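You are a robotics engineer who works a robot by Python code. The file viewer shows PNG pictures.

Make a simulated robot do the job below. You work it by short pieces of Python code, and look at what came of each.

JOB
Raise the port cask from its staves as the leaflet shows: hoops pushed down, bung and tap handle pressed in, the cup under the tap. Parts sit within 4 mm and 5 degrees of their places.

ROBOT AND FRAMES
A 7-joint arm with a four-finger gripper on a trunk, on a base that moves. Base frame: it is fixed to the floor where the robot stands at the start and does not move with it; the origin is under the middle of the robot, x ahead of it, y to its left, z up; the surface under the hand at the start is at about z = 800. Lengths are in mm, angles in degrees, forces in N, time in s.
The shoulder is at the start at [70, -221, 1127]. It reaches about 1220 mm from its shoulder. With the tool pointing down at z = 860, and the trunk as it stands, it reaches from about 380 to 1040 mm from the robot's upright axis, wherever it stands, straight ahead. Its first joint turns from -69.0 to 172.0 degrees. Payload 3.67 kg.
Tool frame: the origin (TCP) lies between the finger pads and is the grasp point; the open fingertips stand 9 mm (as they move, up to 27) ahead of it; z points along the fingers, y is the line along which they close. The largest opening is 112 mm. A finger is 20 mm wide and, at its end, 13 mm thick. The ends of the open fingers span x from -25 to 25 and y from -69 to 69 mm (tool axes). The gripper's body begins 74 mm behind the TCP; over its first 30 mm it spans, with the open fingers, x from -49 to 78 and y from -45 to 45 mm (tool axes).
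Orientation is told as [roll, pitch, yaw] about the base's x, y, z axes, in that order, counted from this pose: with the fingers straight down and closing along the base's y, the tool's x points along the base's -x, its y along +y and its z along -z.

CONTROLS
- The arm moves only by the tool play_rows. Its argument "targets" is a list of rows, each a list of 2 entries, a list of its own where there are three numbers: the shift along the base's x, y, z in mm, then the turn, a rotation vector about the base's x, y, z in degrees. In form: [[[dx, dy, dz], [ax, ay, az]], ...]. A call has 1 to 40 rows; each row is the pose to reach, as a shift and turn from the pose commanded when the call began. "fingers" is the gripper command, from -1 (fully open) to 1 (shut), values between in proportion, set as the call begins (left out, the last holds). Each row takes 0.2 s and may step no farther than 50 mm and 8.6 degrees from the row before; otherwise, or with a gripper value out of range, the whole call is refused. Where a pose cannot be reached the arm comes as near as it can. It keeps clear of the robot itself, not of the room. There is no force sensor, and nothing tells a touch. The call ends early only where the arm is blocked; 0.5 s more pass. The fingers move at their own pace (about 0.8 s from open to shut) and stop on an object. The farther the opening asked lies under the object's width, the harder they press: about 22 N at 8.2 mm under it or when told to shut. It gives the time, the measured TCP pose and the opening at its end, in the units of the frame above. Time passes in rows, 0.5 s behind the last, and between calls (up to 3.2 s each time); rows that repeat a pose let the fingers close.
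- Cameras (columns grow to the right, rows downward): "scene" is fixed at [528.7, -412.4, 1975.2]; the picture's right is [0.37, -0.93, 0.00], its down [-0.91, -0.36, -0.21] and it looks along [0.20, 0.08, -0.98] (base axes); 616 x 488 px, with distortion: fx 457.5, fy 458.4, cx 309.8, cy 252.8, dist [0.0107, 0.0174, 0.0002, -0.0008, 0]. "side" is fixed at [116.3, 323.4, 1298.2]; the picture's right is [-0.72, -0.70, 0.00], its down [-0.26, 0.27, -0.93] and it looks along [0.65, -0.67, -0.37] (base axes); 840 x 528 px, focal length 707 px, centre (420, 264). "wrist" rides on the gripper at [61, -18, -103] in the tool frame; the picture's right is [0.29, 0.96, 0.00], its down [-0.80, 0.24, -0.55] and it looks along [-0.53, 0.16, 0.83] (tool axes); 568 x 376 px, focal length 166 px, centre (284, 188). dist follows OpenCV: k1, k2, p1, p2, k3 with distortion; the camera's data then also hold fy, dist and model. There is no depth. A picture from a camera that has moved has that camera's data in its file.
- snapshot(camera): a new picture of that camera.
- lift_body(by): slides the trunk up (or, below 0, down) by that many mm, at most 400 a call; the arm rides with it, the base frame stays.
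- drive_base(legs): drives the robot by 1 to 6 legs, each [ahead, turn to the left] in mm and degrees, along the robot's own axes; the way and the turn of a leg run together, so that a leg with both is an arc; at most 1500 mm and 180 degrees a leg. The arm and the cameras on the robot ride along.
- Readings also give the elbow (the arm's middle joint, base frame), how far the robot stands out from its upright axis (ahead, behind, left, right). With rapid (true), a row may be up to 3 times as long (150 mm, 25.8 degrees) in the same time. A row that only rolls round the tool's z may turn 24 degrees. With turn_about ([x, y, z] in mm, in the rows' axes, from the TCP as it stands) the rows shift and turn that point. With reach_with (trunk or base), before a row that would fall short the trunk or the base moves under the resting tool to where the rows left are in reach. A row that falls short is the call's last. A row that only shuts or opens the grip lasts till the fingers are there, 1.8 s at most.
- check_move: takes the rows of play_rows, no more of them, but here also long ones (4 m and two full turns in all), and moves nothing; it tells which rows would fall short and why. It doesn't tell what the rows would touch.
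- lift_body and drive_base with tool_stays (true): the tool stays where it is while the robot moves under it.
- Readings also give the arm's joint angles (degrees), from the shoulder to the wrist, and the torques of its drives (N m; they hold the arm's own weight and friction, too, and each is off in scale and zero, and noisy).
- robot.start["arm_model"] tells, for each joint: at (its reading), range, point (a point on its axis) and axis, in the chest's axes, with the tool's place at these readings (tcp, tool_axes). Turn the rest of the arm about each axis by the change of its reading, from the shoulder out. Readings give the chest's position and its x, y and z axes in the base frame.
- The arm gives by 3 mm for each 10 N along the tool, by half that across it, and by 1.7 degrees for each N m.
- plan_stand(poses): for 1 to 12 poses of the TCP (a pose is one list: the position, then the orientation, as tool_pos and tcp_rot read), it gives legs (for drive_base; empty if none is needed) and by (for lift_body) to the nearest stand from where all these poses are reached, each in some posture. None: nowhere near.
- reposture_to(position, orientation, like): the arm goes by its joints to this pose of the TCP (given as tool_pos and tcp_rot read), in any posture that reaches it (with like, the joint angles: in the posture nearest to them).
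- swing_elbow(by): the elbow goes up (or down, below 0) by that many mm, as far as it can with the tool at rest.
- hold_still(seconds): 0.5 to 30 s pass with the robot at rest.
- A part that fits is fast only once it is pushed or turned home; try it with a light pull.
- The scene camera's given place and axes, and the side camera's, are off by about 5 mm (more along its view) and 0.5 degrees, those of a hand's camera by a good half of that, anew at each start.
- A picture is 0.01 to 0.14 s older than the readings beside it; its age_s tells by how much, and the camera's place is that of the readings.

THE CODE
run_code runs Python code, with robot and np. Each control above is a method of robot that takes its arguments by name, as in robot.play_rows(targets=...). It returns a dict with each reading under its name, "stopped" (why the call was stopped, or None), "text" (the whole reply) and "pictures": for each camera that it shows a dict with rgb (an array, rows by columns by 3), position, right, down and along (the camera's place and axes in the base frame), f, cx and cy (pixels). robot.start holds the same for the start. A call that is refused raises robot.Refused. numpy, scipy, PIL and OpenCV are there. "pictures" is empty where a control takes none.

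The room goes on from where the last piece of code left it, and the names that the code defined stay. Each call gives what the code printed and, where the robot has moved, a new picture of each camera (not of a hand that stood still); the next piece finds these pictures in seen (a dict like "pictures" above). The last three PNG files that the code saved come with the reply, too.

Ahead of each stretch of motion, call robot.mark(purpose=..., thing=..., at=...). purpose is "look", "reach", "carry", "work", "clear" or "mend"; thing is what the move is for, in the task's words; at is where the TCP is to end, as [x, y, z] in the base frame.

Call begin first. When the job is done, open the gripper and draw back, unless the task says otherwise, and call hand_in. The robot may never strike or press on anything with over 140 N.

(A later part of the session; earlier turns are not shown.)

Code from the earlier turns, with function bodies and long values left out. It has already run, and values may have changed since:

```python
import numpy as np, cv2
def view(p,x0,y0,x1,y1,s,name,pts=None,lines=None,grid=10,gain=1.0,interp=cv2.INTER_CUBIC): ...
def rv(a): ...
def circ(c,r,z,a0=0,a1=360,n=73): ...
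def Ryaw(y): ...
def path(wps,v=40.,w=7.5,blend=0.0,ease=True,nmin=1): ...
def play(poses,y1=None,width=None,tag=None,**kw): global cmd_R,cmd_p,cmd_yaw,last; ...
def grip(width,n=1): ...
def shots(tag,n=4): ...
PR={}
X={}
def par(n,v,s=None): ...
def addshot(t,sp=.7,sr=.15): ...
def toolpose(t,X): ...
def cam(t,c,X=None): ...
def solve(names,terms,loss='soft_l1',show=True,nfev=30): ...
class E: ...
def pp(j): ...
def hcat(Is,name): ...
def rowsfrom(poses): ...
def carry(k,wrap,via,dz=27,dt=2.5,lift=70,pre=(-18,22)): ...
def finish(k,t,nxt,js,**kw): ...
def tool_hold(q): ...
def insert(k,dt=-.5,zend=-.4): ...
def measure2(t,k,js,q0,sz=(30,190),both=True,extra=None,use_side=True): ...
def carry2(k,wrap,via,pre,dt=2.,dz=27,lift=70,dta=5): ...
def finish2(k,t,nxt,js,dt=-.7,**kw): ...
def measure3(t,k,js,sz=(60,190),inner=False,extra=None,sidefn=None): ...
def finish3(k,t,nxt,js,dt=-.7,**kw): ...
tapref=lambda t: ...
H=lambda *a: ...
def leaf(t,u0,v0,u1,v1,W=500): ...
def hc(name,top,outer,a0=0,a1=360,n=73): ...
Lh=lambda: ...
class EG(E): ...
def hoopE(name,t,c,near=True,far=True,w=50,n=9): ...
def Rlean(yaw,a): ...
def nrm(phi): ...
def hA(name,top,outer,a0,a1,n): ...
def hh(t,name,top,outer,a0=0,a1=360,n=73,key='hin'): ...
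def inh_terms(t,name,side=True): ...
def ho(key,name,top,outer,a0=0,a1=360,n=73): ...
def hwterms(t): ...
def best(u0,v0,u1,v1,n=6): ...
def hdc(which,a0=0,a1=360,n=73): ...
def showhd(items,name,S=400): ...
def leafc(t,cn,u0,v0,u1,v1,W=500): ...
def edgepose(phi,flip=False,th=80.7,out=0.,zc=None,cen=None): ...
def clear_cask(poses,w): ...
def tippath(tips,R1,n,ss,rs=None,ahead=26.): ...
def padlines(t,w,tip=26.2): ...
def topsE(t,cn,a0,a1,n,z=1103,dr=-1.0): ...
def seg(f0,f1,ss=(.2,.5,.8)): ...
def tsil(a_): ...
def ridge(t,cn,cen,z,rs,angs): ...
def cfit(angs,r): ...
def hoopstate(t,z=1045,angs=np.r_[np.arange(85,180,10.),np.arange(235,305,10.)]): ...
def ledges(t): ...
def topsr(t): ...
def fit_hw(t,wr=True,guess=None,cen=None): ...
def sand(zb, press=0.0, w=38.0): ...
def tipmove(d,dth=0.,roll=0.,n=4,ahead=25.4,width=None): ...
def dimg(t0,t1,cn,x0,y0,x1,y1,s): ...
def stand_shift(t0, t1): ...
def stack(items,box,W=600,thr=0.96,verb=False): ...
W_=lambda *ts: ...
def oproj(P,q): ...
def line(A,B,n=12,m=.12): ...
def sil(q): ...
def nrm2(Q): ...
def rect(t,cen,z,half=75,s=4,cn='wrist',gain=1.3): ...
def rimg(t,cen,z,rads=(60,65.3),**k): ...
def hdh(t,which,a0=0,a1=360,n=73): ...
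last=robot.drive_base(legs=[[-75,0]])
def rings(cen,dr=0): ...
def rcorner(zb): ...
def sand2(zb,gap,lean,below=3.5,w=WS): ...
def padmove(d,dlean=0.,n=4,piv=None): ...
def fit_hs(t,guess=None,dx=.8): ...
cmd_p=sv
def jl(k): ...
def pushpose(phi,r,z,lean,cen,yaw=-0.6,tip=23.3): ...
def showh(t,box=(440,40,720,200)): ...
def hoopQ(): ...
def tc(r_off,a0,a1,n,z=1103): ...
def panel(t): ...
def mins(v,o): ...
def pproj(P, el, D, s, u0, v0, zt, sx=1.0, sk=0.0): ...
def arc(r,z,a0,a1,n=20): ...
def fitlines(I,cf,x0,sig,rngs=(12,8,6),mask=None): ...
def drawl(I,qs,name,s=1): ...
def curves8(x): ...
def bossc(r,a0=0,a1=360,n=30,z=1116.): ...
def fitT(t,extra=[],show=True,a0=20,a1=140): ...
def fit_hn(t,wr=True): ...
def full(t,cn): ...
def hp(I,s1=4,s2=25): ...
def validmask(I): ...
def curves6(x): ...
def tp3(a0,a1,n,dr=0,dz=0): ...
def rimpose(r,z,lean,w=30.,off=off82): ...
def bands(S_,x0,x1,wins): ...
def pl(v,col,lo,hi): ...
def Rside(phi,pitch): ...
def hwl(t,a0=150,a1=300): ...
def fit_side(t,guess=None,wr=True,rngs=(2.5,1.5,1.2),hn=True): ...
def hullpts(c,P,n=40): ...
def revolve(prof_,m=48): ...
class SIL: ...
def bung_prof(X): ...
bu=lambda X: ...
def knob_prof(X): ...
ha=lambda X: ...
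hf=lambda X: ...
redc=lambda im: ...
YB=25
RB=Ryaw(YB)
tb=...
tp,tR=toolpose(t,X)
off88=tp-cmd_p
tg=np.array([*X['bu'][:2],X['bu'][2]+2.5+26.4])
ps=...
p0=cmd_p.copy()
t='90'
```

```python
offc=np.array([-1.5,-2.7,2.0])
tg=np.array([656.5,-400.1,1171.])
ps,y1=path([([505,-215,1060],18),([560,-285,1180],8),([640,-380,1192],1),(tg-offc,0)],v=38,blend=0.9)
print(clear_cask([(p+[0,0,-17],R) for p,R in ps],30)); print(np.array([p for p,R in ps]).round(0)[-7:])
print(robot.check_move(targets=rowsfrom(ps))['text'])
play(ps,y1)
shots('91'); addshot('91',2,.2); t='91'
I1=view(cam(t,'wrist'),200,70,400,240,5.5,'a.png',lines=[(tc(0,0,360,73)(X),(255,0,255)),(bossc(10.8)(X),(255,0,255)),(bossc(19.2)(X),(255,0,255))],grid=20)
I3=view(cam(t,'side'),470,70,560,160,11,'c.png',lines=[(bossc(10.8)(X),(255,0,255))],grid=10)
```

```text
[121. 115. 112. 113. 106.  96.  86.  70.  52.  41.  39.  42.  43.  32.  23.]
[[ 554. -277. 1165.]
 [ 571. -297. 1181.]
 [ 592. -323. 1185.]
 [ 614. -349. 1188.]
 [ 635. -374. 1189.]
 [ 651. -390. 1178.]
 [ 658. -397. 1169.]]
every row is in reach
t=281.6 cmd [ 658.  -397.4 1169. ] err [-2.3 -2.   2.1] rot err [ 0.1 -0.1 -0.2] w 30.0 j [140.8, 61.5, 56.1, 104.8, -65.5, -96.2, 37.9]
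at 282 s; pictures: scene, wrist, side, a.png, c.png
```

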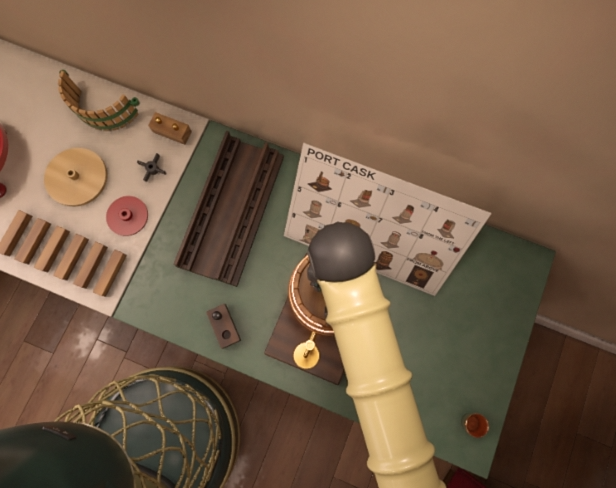

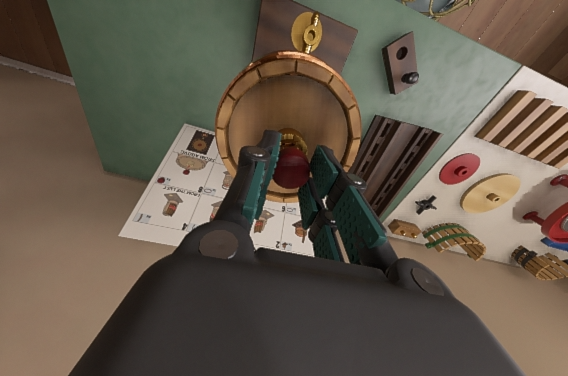

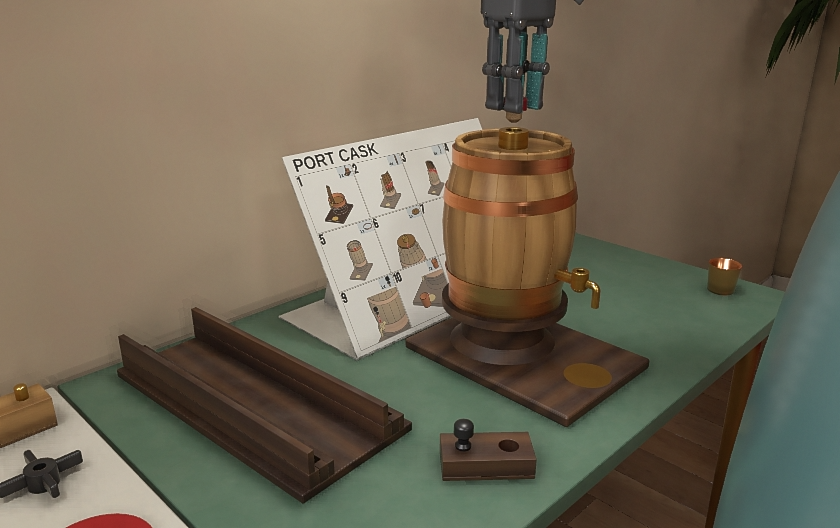

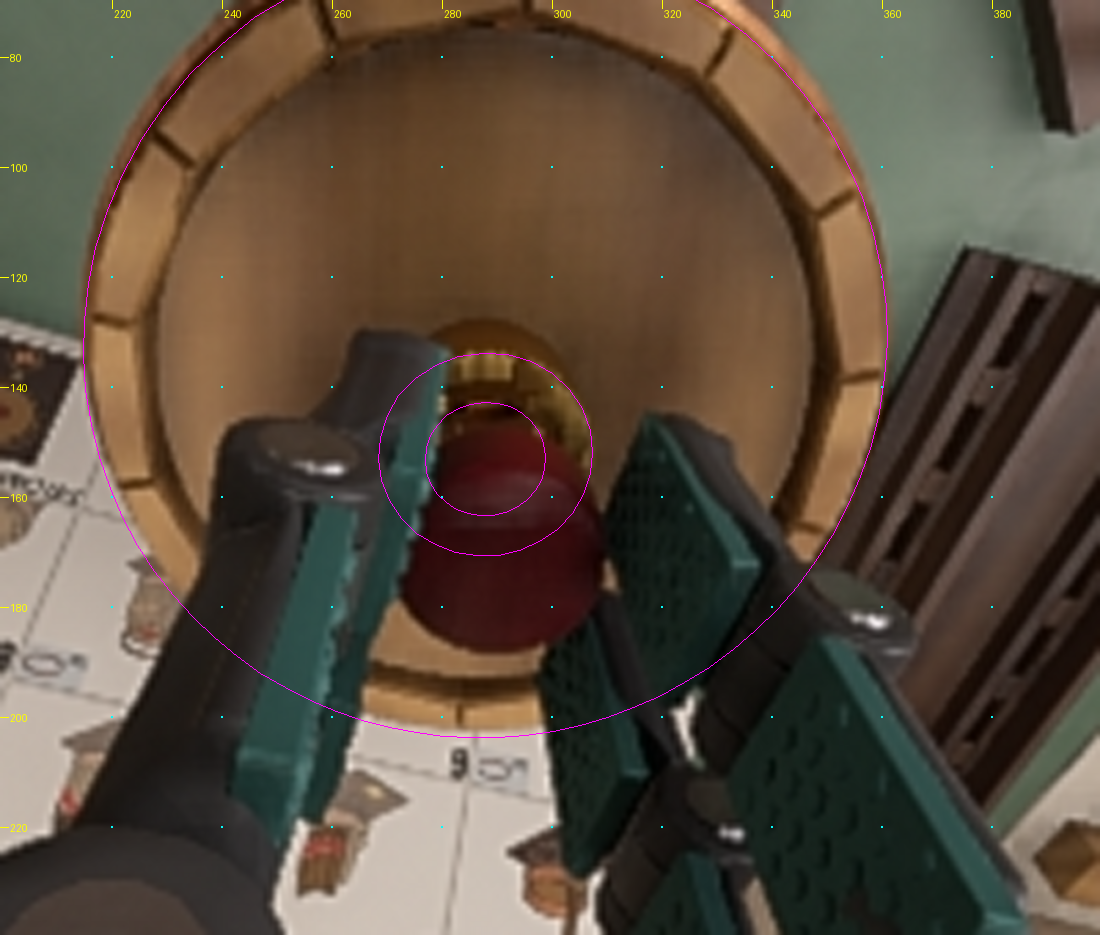

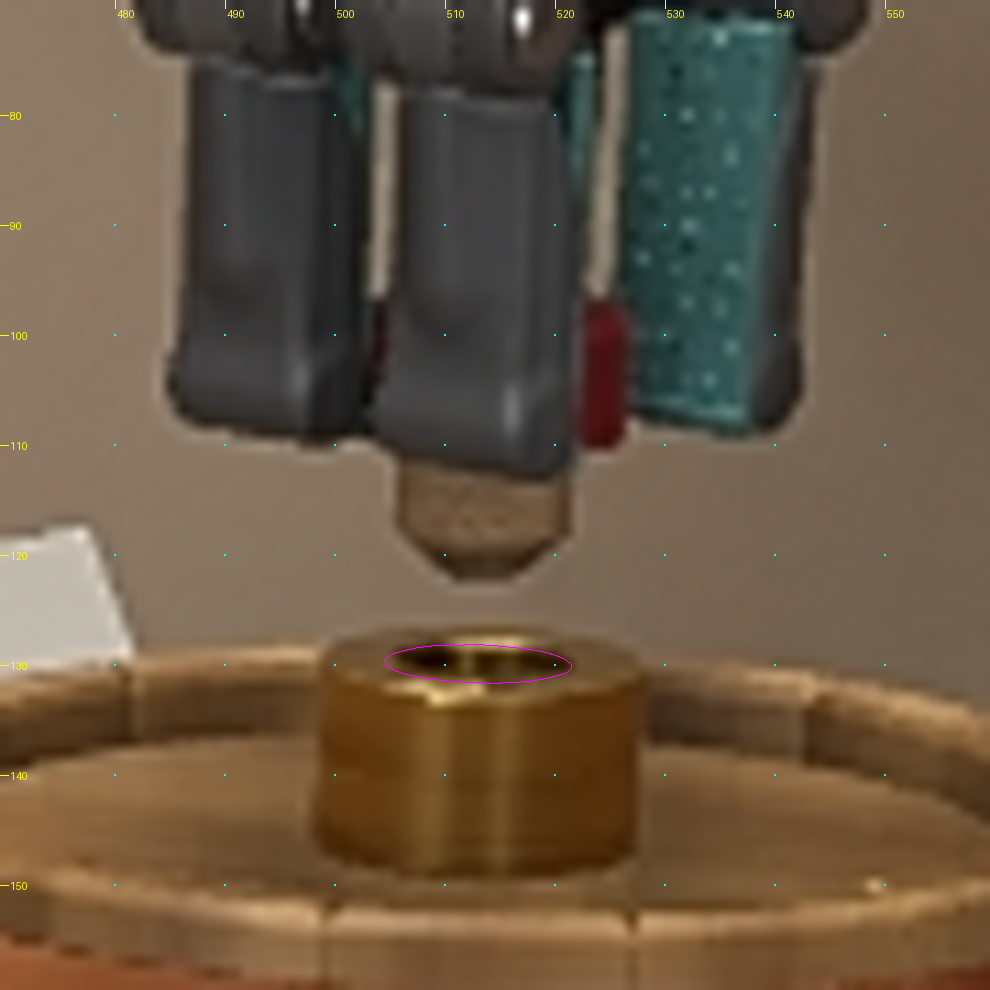

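```python
t='91'
par('T91',[0]*6,[1.5,1.5,1.,.12,.12,.15])
terms=[E(t,'wrist',tc(0,60,115,16),0.5,8),E(t,'wrist',tc(0,262,305,14),0.5,8),E(t,'wrist',tc(0,-14,12,8),0.4,8),
       E(t,'wrist',lambda X:circ(X['tops'][:2],19.2,1093.8,150,205,10),0.6,4),E(t,'wrist',tc(0,150,250,24),0.6,8)]
for rng in (2,1.5,1.2):
    for t_ in terms: t_.find(rng)
    solve(['T91'],terms,show=(rng==1.2))
tp,tR=toolpose(t,X); print(tp,tp-cmd_p)
par('bin',[0,0,28.9],[1,.6,1.])
def bu_in(t):
    def f(X):
        tp,tR=toolpose(t,X); P=revolve(bung_prof(X))*[1,1,-1]+X['bin']; return P@tR.T+tp
    return f
stem=lambda t:(lambda X:(revolve([(10,0),(10,8.5),(4.5,14.5)])+X['bin'])@toolpose(t,X)[1].T+toolpose(t,X)[0])
tb=[SIL('90','wrist',bu_in('90'),.5,keep=lambda q:(q[:,0]>281)&(q[:,0]<299)|((q[:,1]<160)&(q[:,0]>281))),SIL(t,'wrist',bu_in(t),.5,keep=lambda q:(q[:,1]>176)&(q[:,0]>274)&(q[:,0]<298)),
    SIL(t,'side',stem(t),.4,keep=lambda q:q[:,1]>113.5)]
for rng in (2,1.5,1.2):
    for t_ in tb: t_.find(rng)
    solve(['bin'],tb,show=(rng==1.2))
print('stem axis at',tp+tR@(X['bin']+[0,0,10]),'boss',X['tops'][:2])
I1=view(cam(t,'wrist'),200,40,380,220,5.8,'a.png',lines=[(tc(0,0,360,73)(X),(255,0,255)),(bossc(10.8)(X),(255,0,255)),(bossc(19.2)(X),(255,0,255)),tb[1].line()],grid=20)
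I3=view(cam(t,'side'),490,95,540,155,14,'c.png',lines=[(bossc(10.8)(X),(255,0,255)),(bossc(19.2)(X),(255,0,255)),tb[2].line()],grid=10)
```

```text
rms 0.8709862896245391 68
T91 [ 0.55  0.07  1.25 -0.01 -0.07  0.  ] +- [0.19 0.22 0.2  0.12 0.11 0.15]
[ 657.13 -399.   1171.63] [-0.87 -1.6   2.63]
rms 0.8081169210375017 47
bin [ 0.41 -0.15 30.23] +- [0.12 0.18 0.16]
stem axis at [ 656.8  -399.11 1131.4 ] boss [ 656.5 -400.1]
at 282 s; pictures: a.png, c.png
```

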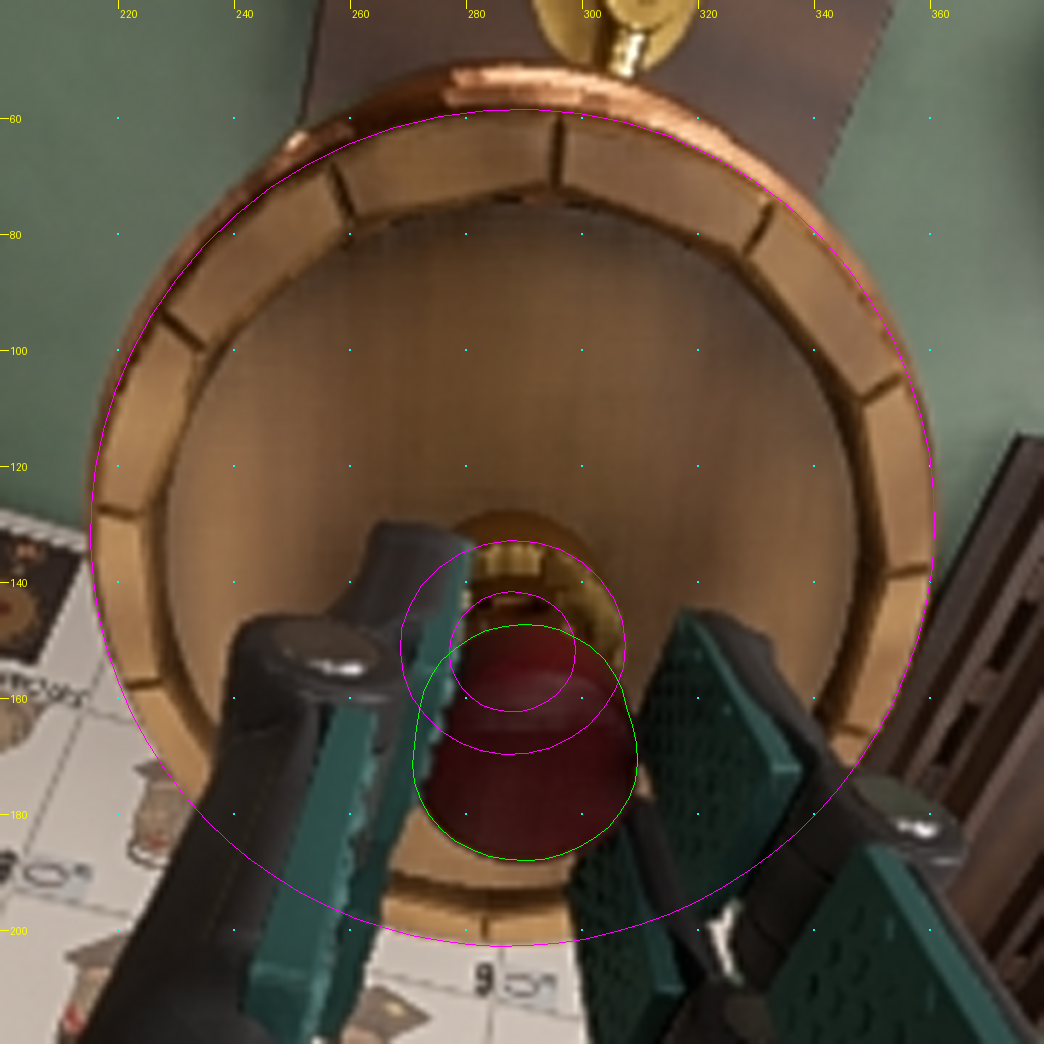

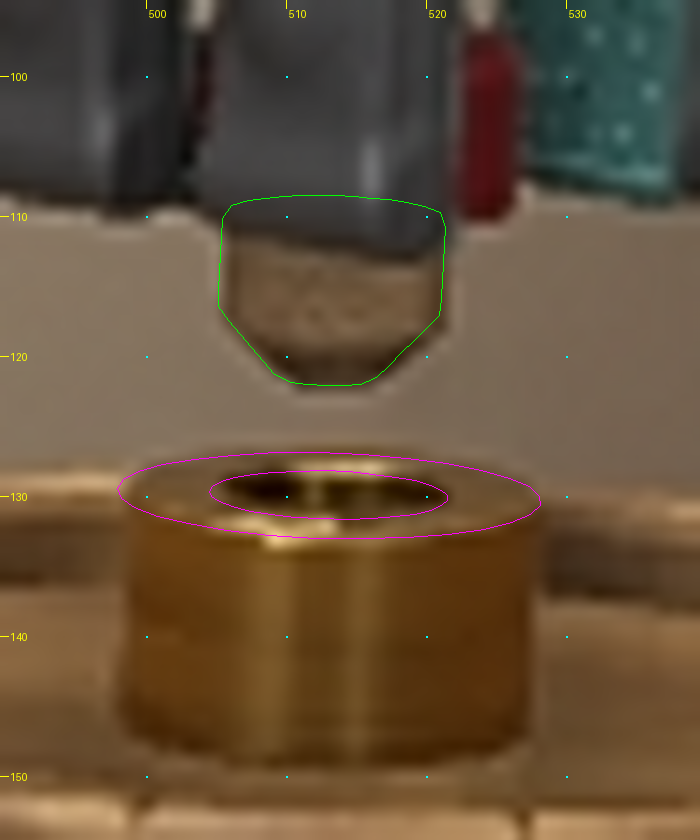

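```python
robot.mark(purpose='work',thing='bung',at=[656.5,-400.1,1145.])
p0=cmd_p+[-0.4,-0.9,0]; R00=Ryaw(0)
play([(p0+[0,0,-dz],R00) for dz in (5,11,16,20,23.5,26)],0)
print(last['joint torques'])
shots('92'); addshot('92',2,.2); t='92'
I3=view(cam(t,'side'),470,90,560,160,11,'c.png',lines=[(bossc(19.2)(X),(255,0,255))],grid=10)
I1=view(cam(t,'wrist'),230,100,360,220,7,'a.png',grid=20,gain=1.3)
```

```text
t=283.3 cmd [ 657.6 -398.3 1143. ] err [-1.6 -3.2  3.4] rot err [ 0.1 -0.2 -0.2] w 30.0 j [139.0, 62.6, 56.1, 106.3, -67.2, -94.7, 38.4]
[31.56, -15.15, 16.51, -8.02, -0.06, 0.23, -0.08]
at 283 s; pictures: scene, wrist, side, c.png, a.png
```

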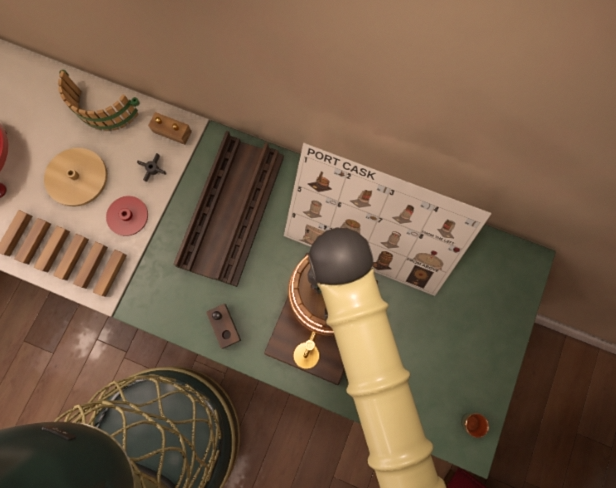

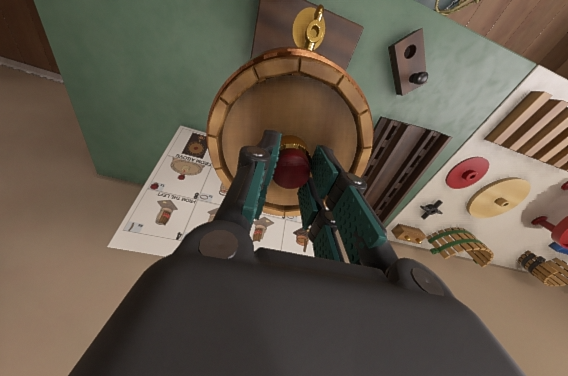

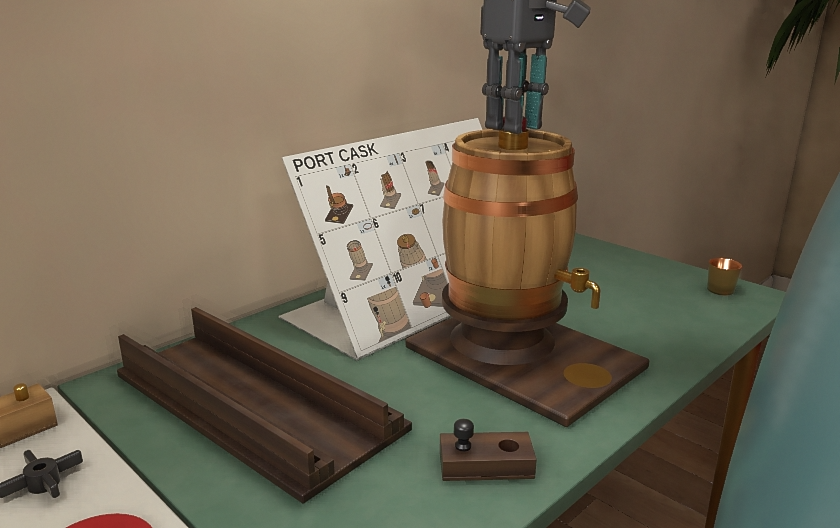

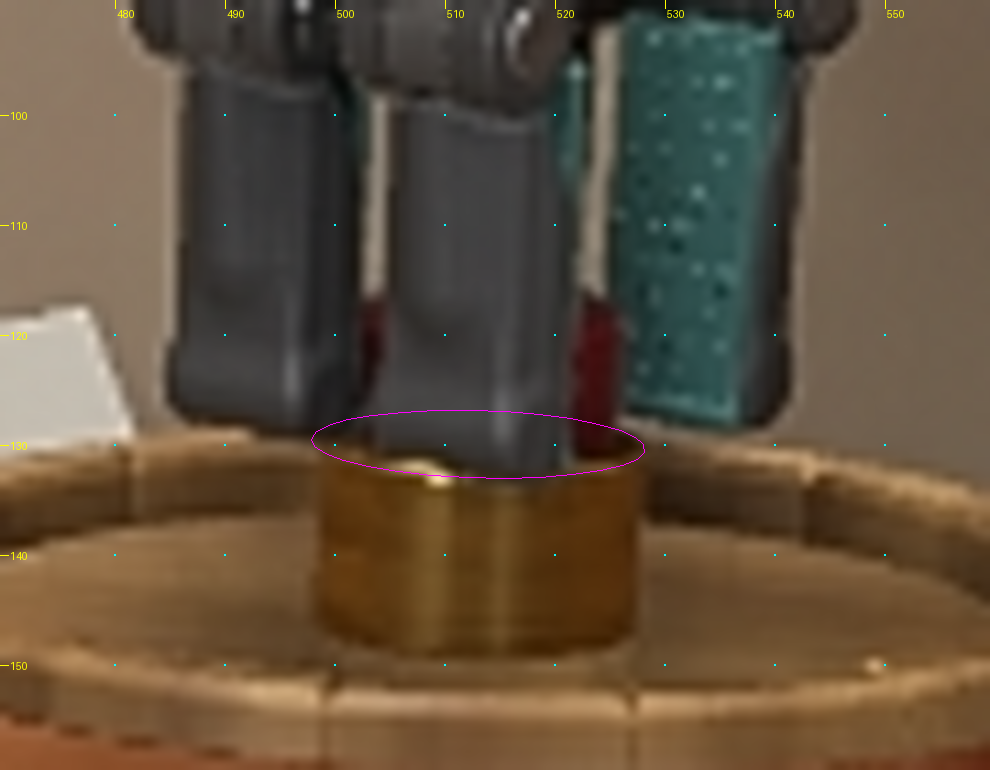

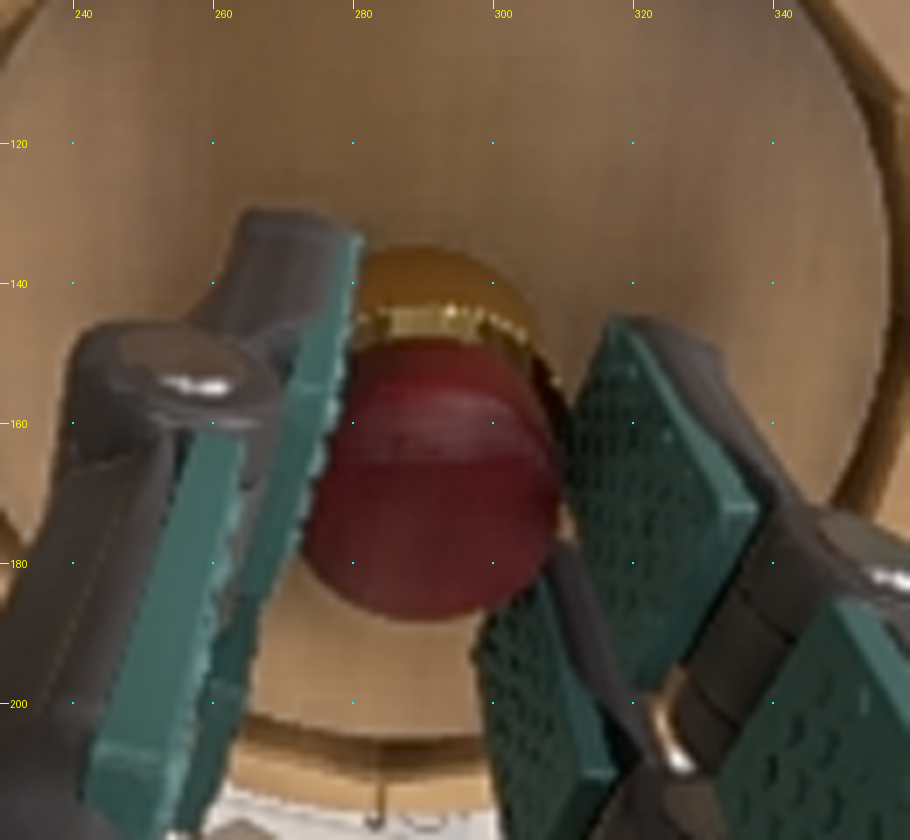

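```python
pS=cmd_p.copy()
play([(pS+[0,0,-dz],R00) for dz in (3,6,8,8)],0)
print(last['joint torques'])
shots('93'); addshot('93',2,.2); t='93'
I3=view(cam(t,'side'),470,90,560,160,11,'c.png',lines=[(bossc(19.2)(X),(255,0,255))],grid=10)
I1=view(cam(t,'wrist'),230,100,360,220,7,'a.png',grid=20,gain=1.3)
fit_side('93',None,False)
```

```text
t=284.2 cmd [ 657.6 -398.3 1135. ] err [-2.6 -2.8 10.9] rot err [-0.1 -0.6 -0.3] w 30.0 j [139.1, 62.7, 55.9, 106.5, -67.5, -94.4, 38.5]
[22.14, -14.22, 9.9, -3.39, 0.92, -0.12, -0.27]
93 hw [ 656.9  -399.92 1029.18   -1.27    1.83] z at 0,45,.. [1026.4 1025.9 1027.3 1029.8 1031.9 1032.5 1031.1 1028.6]
at 284 s; pictures: scene, wrist, side, c.png, a.png
```

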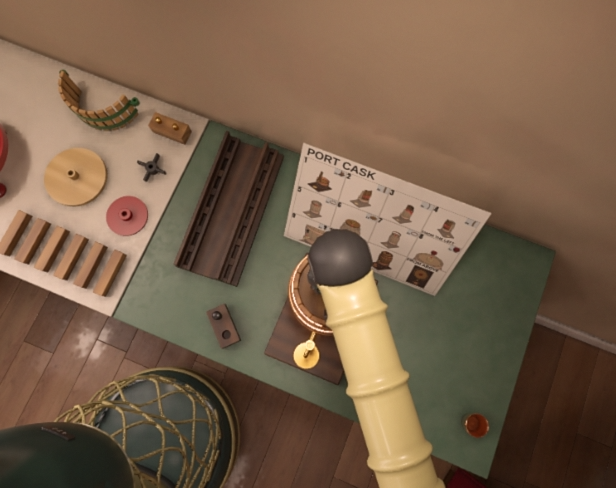

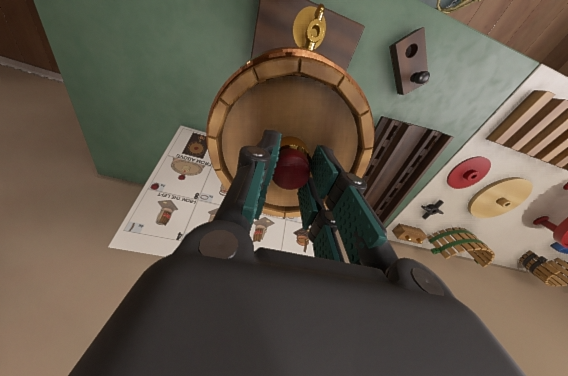

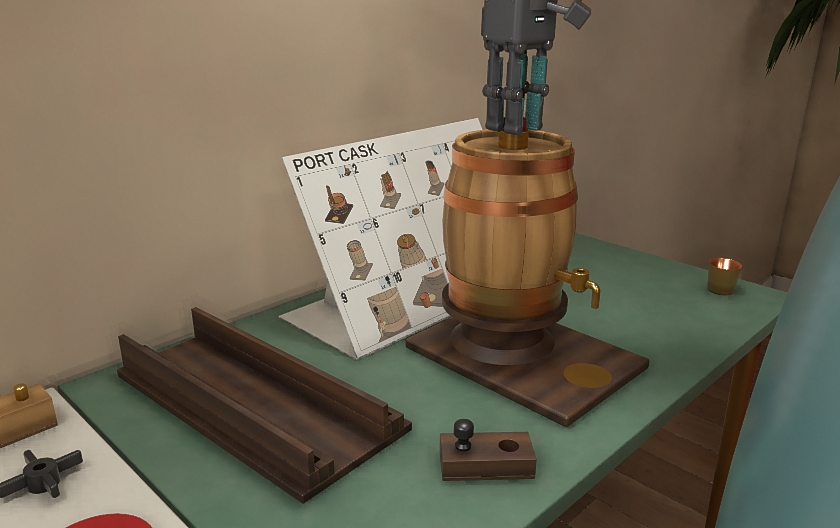

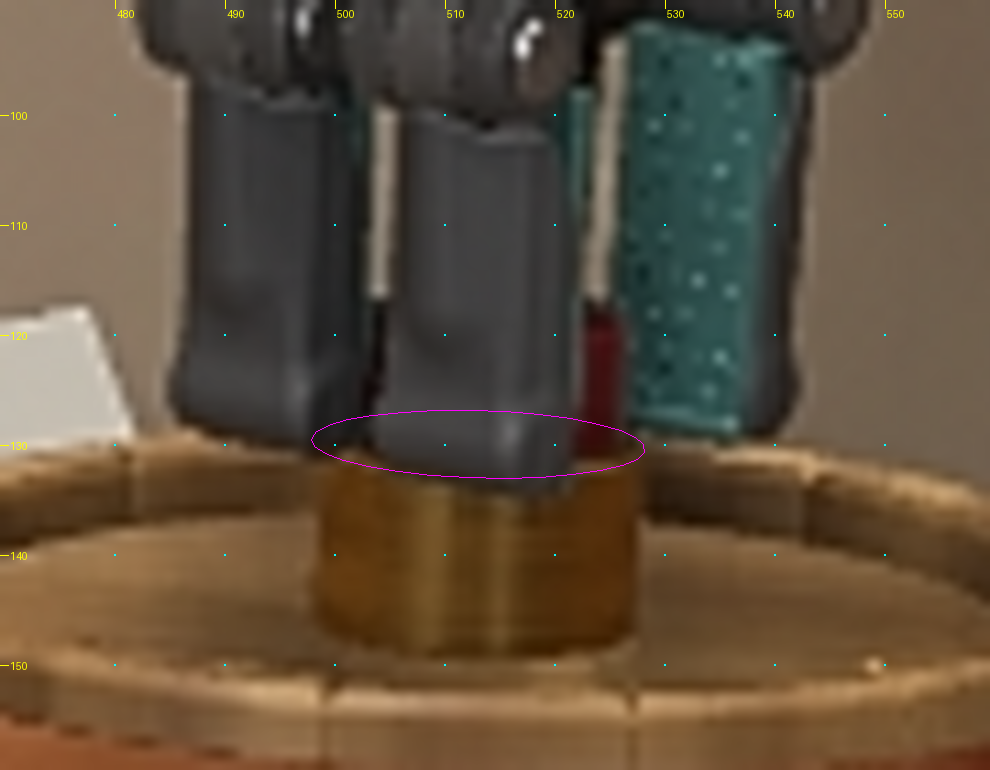

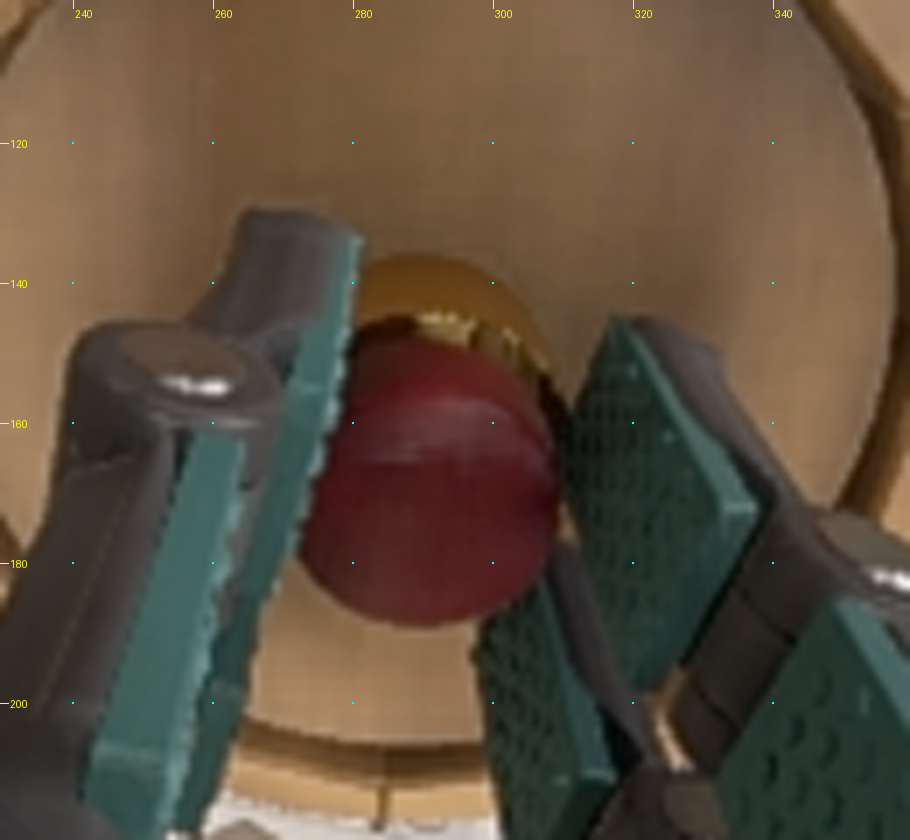

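```python
play([(pS+[0,0,dz],R00) for dz in (-3,0.5,2.8)],0)
print(last['joint torques'])
shots('94'); addshot('94',2,.2); t='94'
Is=[view(cam(t_,'side'),490,105,540,160,11,None,lines=[(bossc(19.2)(X),(255,0,255))],grid=10) for t_ in ('93','94')]
hcat(Is,'c.png')
hcat([dimg('93','94','side',440,90,590,230,6)],'b.png')
```

```text
t=285.2 cmd [ 657.6 -398.3 1145.8] err [-3.  -3.   2.1] rot err [ 0.   0.  -0.2] w 30.0 j [139.4, 62.5, 55.7, 106.3, -67.0, -94.7, 38.3]
[33.34, -15.9, 18.32, -7.86, -0.2, 0.0, -0.1]
at 285 s; pictures: scene, wrist, side, c.png, b.png
```

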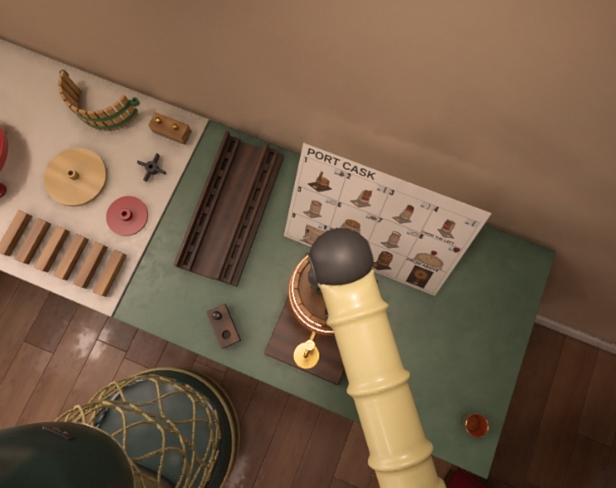

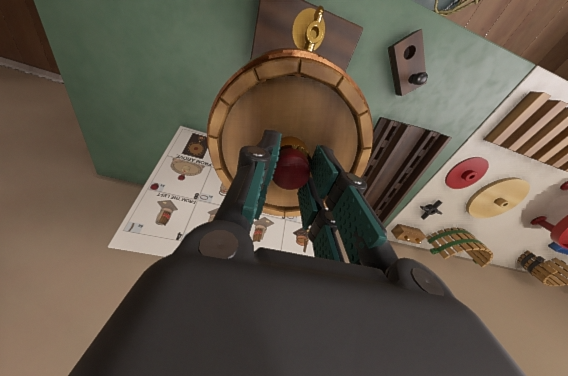

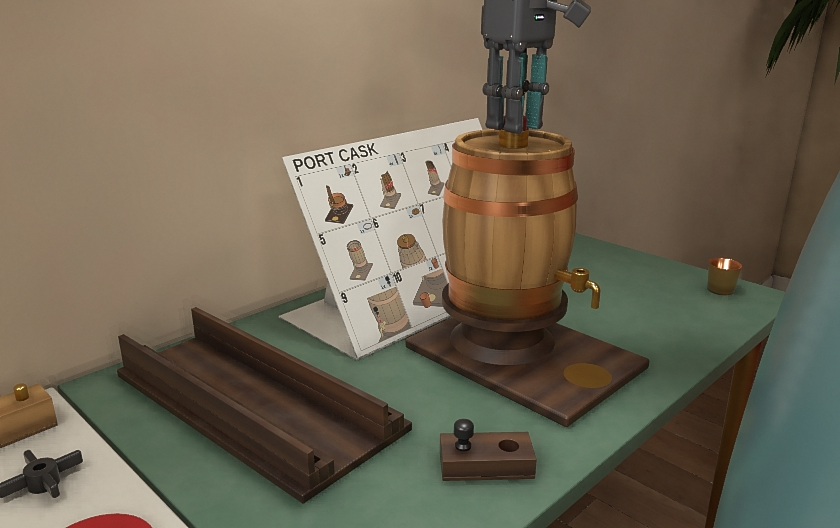

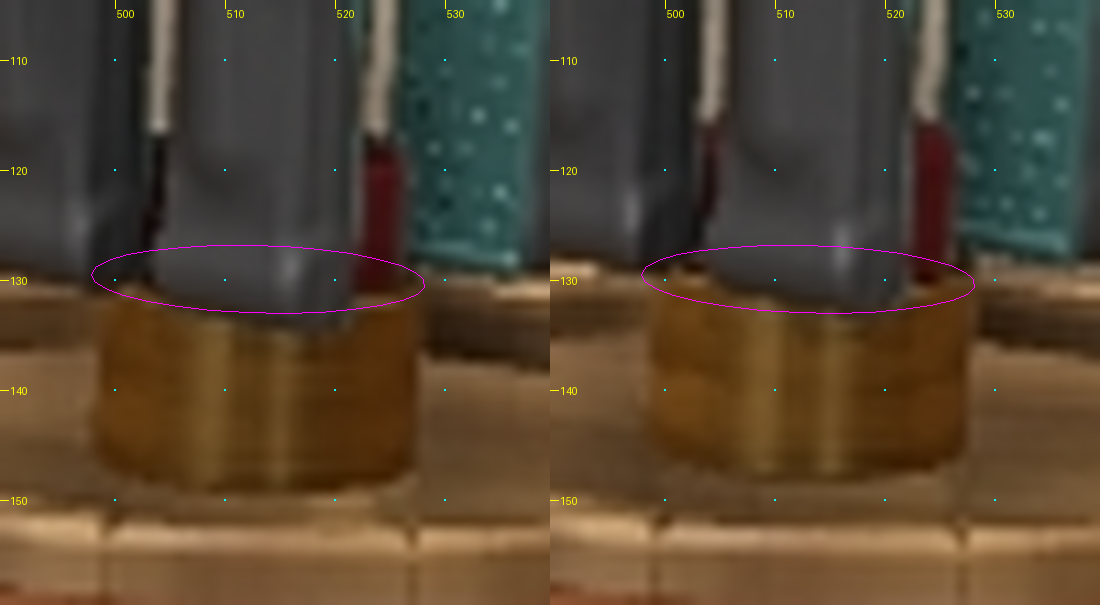

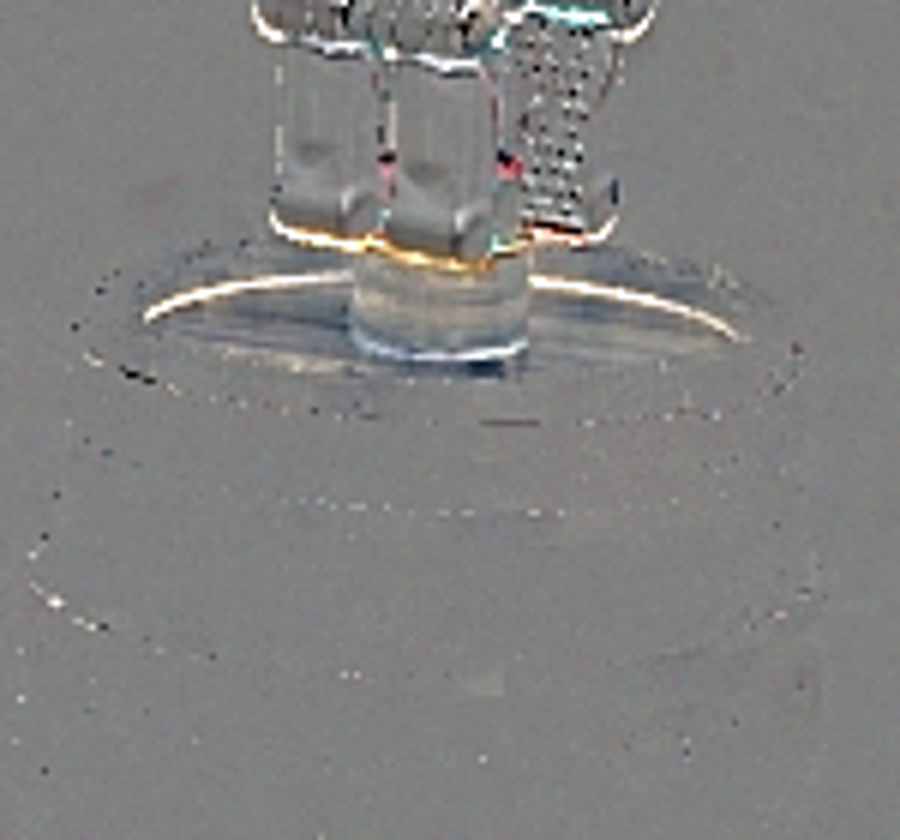

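```python
play([(pS+[0,0,dz],R00) for dz in (-0.5,-3.5,-1.2)],0)
LAM=10; RH=rv([0,-LAM,0])@Ryaw(0); Kt=np.array([-15,0,17.5])
K0=np.array([*X['ha'][:2],X['ha'][2]+22.7])
tgH=K0-RH@Kt; print(tgH)
offb=np.array([-2.3,-3.3,1.5])
robot.mark(purpose='clear',thing='bung',at=[656.5,-400.,1180.])
grip(38)
ps,y1=path([(cmd_p+[0,0,34],0),([585,-290,1175],(0,rv([0,-3,0])@Ryaw(0))),([515,-185,1030],(0,RH)),(tgH+[0,0,70]-offb,(0,RH)),(tgH+[0,0,30]-offb,(0,RH))],v=36,blend=0.7)
print(clear_cask(ps,38)); print(np.array([p for p,R in ps]).round(0)[:6])
print(robot.check_move(targets=rowsfrom(ps))['text'])
```

```text
t=285.9 cmd [ 657.6 -398.3 1141.8] err [-2.3 -2.8  4. ] rot err [-0.  -0.1 -0.2] w 30.0 j [139.4, 62.5, 55.5, 106.5, -67.2, -94.4, 38.4]
[ 503.87 -160.65  862.42]
t=286.5 cmd [ 657.6 -398.3 1141.8] err [-2.4 -2.7  2. ] rot err [-0.  -0.1 -0.2] w 38.0 j [139.4, 62.6, 55.5, 106.6, -67.2, -94.3, 38.4]
[ 31.  46.  46.  46.  47.  43.  53.  74.  90. 108. 124. 133. 136. 139. 140. 141.]
[[ 658. -398. 1160.]
 [ 647. -383. 1176.]
 [ 628. -355. 1175.]
 [ 610. -327. 1175.]
 [ 591. -299. 1175.]
 [ 576. -277. 1157.]]
every row is in reach
at 287 s; pictures: scene, wrist, side
```

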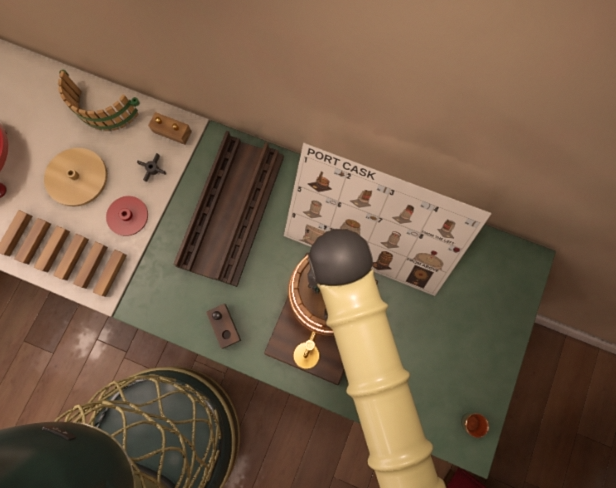

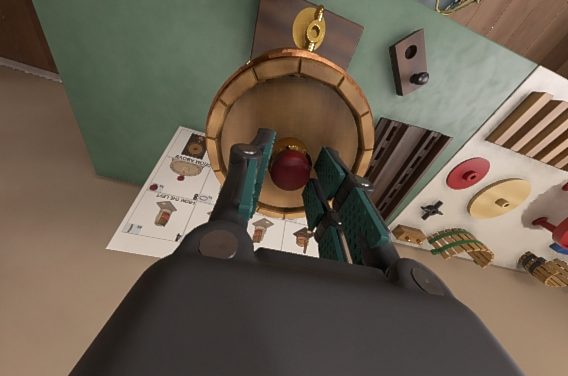

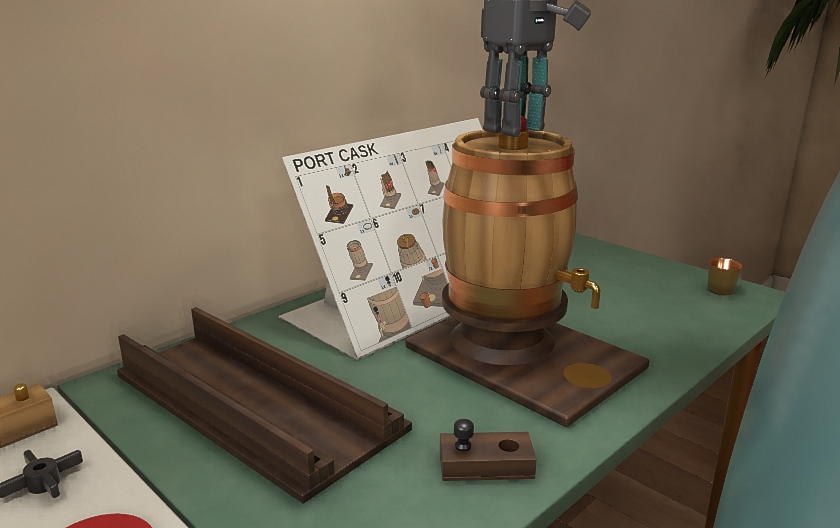

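```python
p0=cmd_p.copy()
ps=[(p0+[0,0,14],R00),(p0+[0,0,32],R00),(p0+[-9,13,38],R00),(p0+[-27,40,38],ps[2][1]),(p0+[-47,70,36],ps[3][1])]+ps[4:]
robot.mark(purpose='reach',thing='tap handle',at=[float(v) for v in tgH])
play(ps,0)
shots('95'); addshot('95',2,.2); t='95'
fit_side('95',None,False)
I1=view(cam(t,'wrist'),220,100,380,240,6.5,'a.png',lines=[circ(X['ha'][:2],10.55,852.9),circ(X['ha'][:2],8.8,825)]+padlines(t,38,26.5),grid=20)
I3=view(cam(t,'side'),420,370,560,490,7,'c.png',lines=padlines(t,38,26.5)+[circ(X['ha'][:2],10.55,852.9)],grid=20)
I3=view(cam(t,'side'),440,100,590,230,7,'b.png',grid=20)
```

```text
t=290.4 cmd [ 506.2 -157.4  890.9] err [-2.6 -4.8  2.7] rot err [-0.  -0.1 -0.1] w 38.0 j [124.2, 48.3, 49.9, 141.5, -96.9, -64.4, 89.3]
95 hw [ 657.03 -399.96 1029.13   -1.24    1.73] z at 0,45,.. [1026.5 1026.  1027.3 1029.6 1031.7 1032.3 1031.  1028.6]
at 290 s; pictures: scene, wrist, side, a.png, c.png, b.png
```

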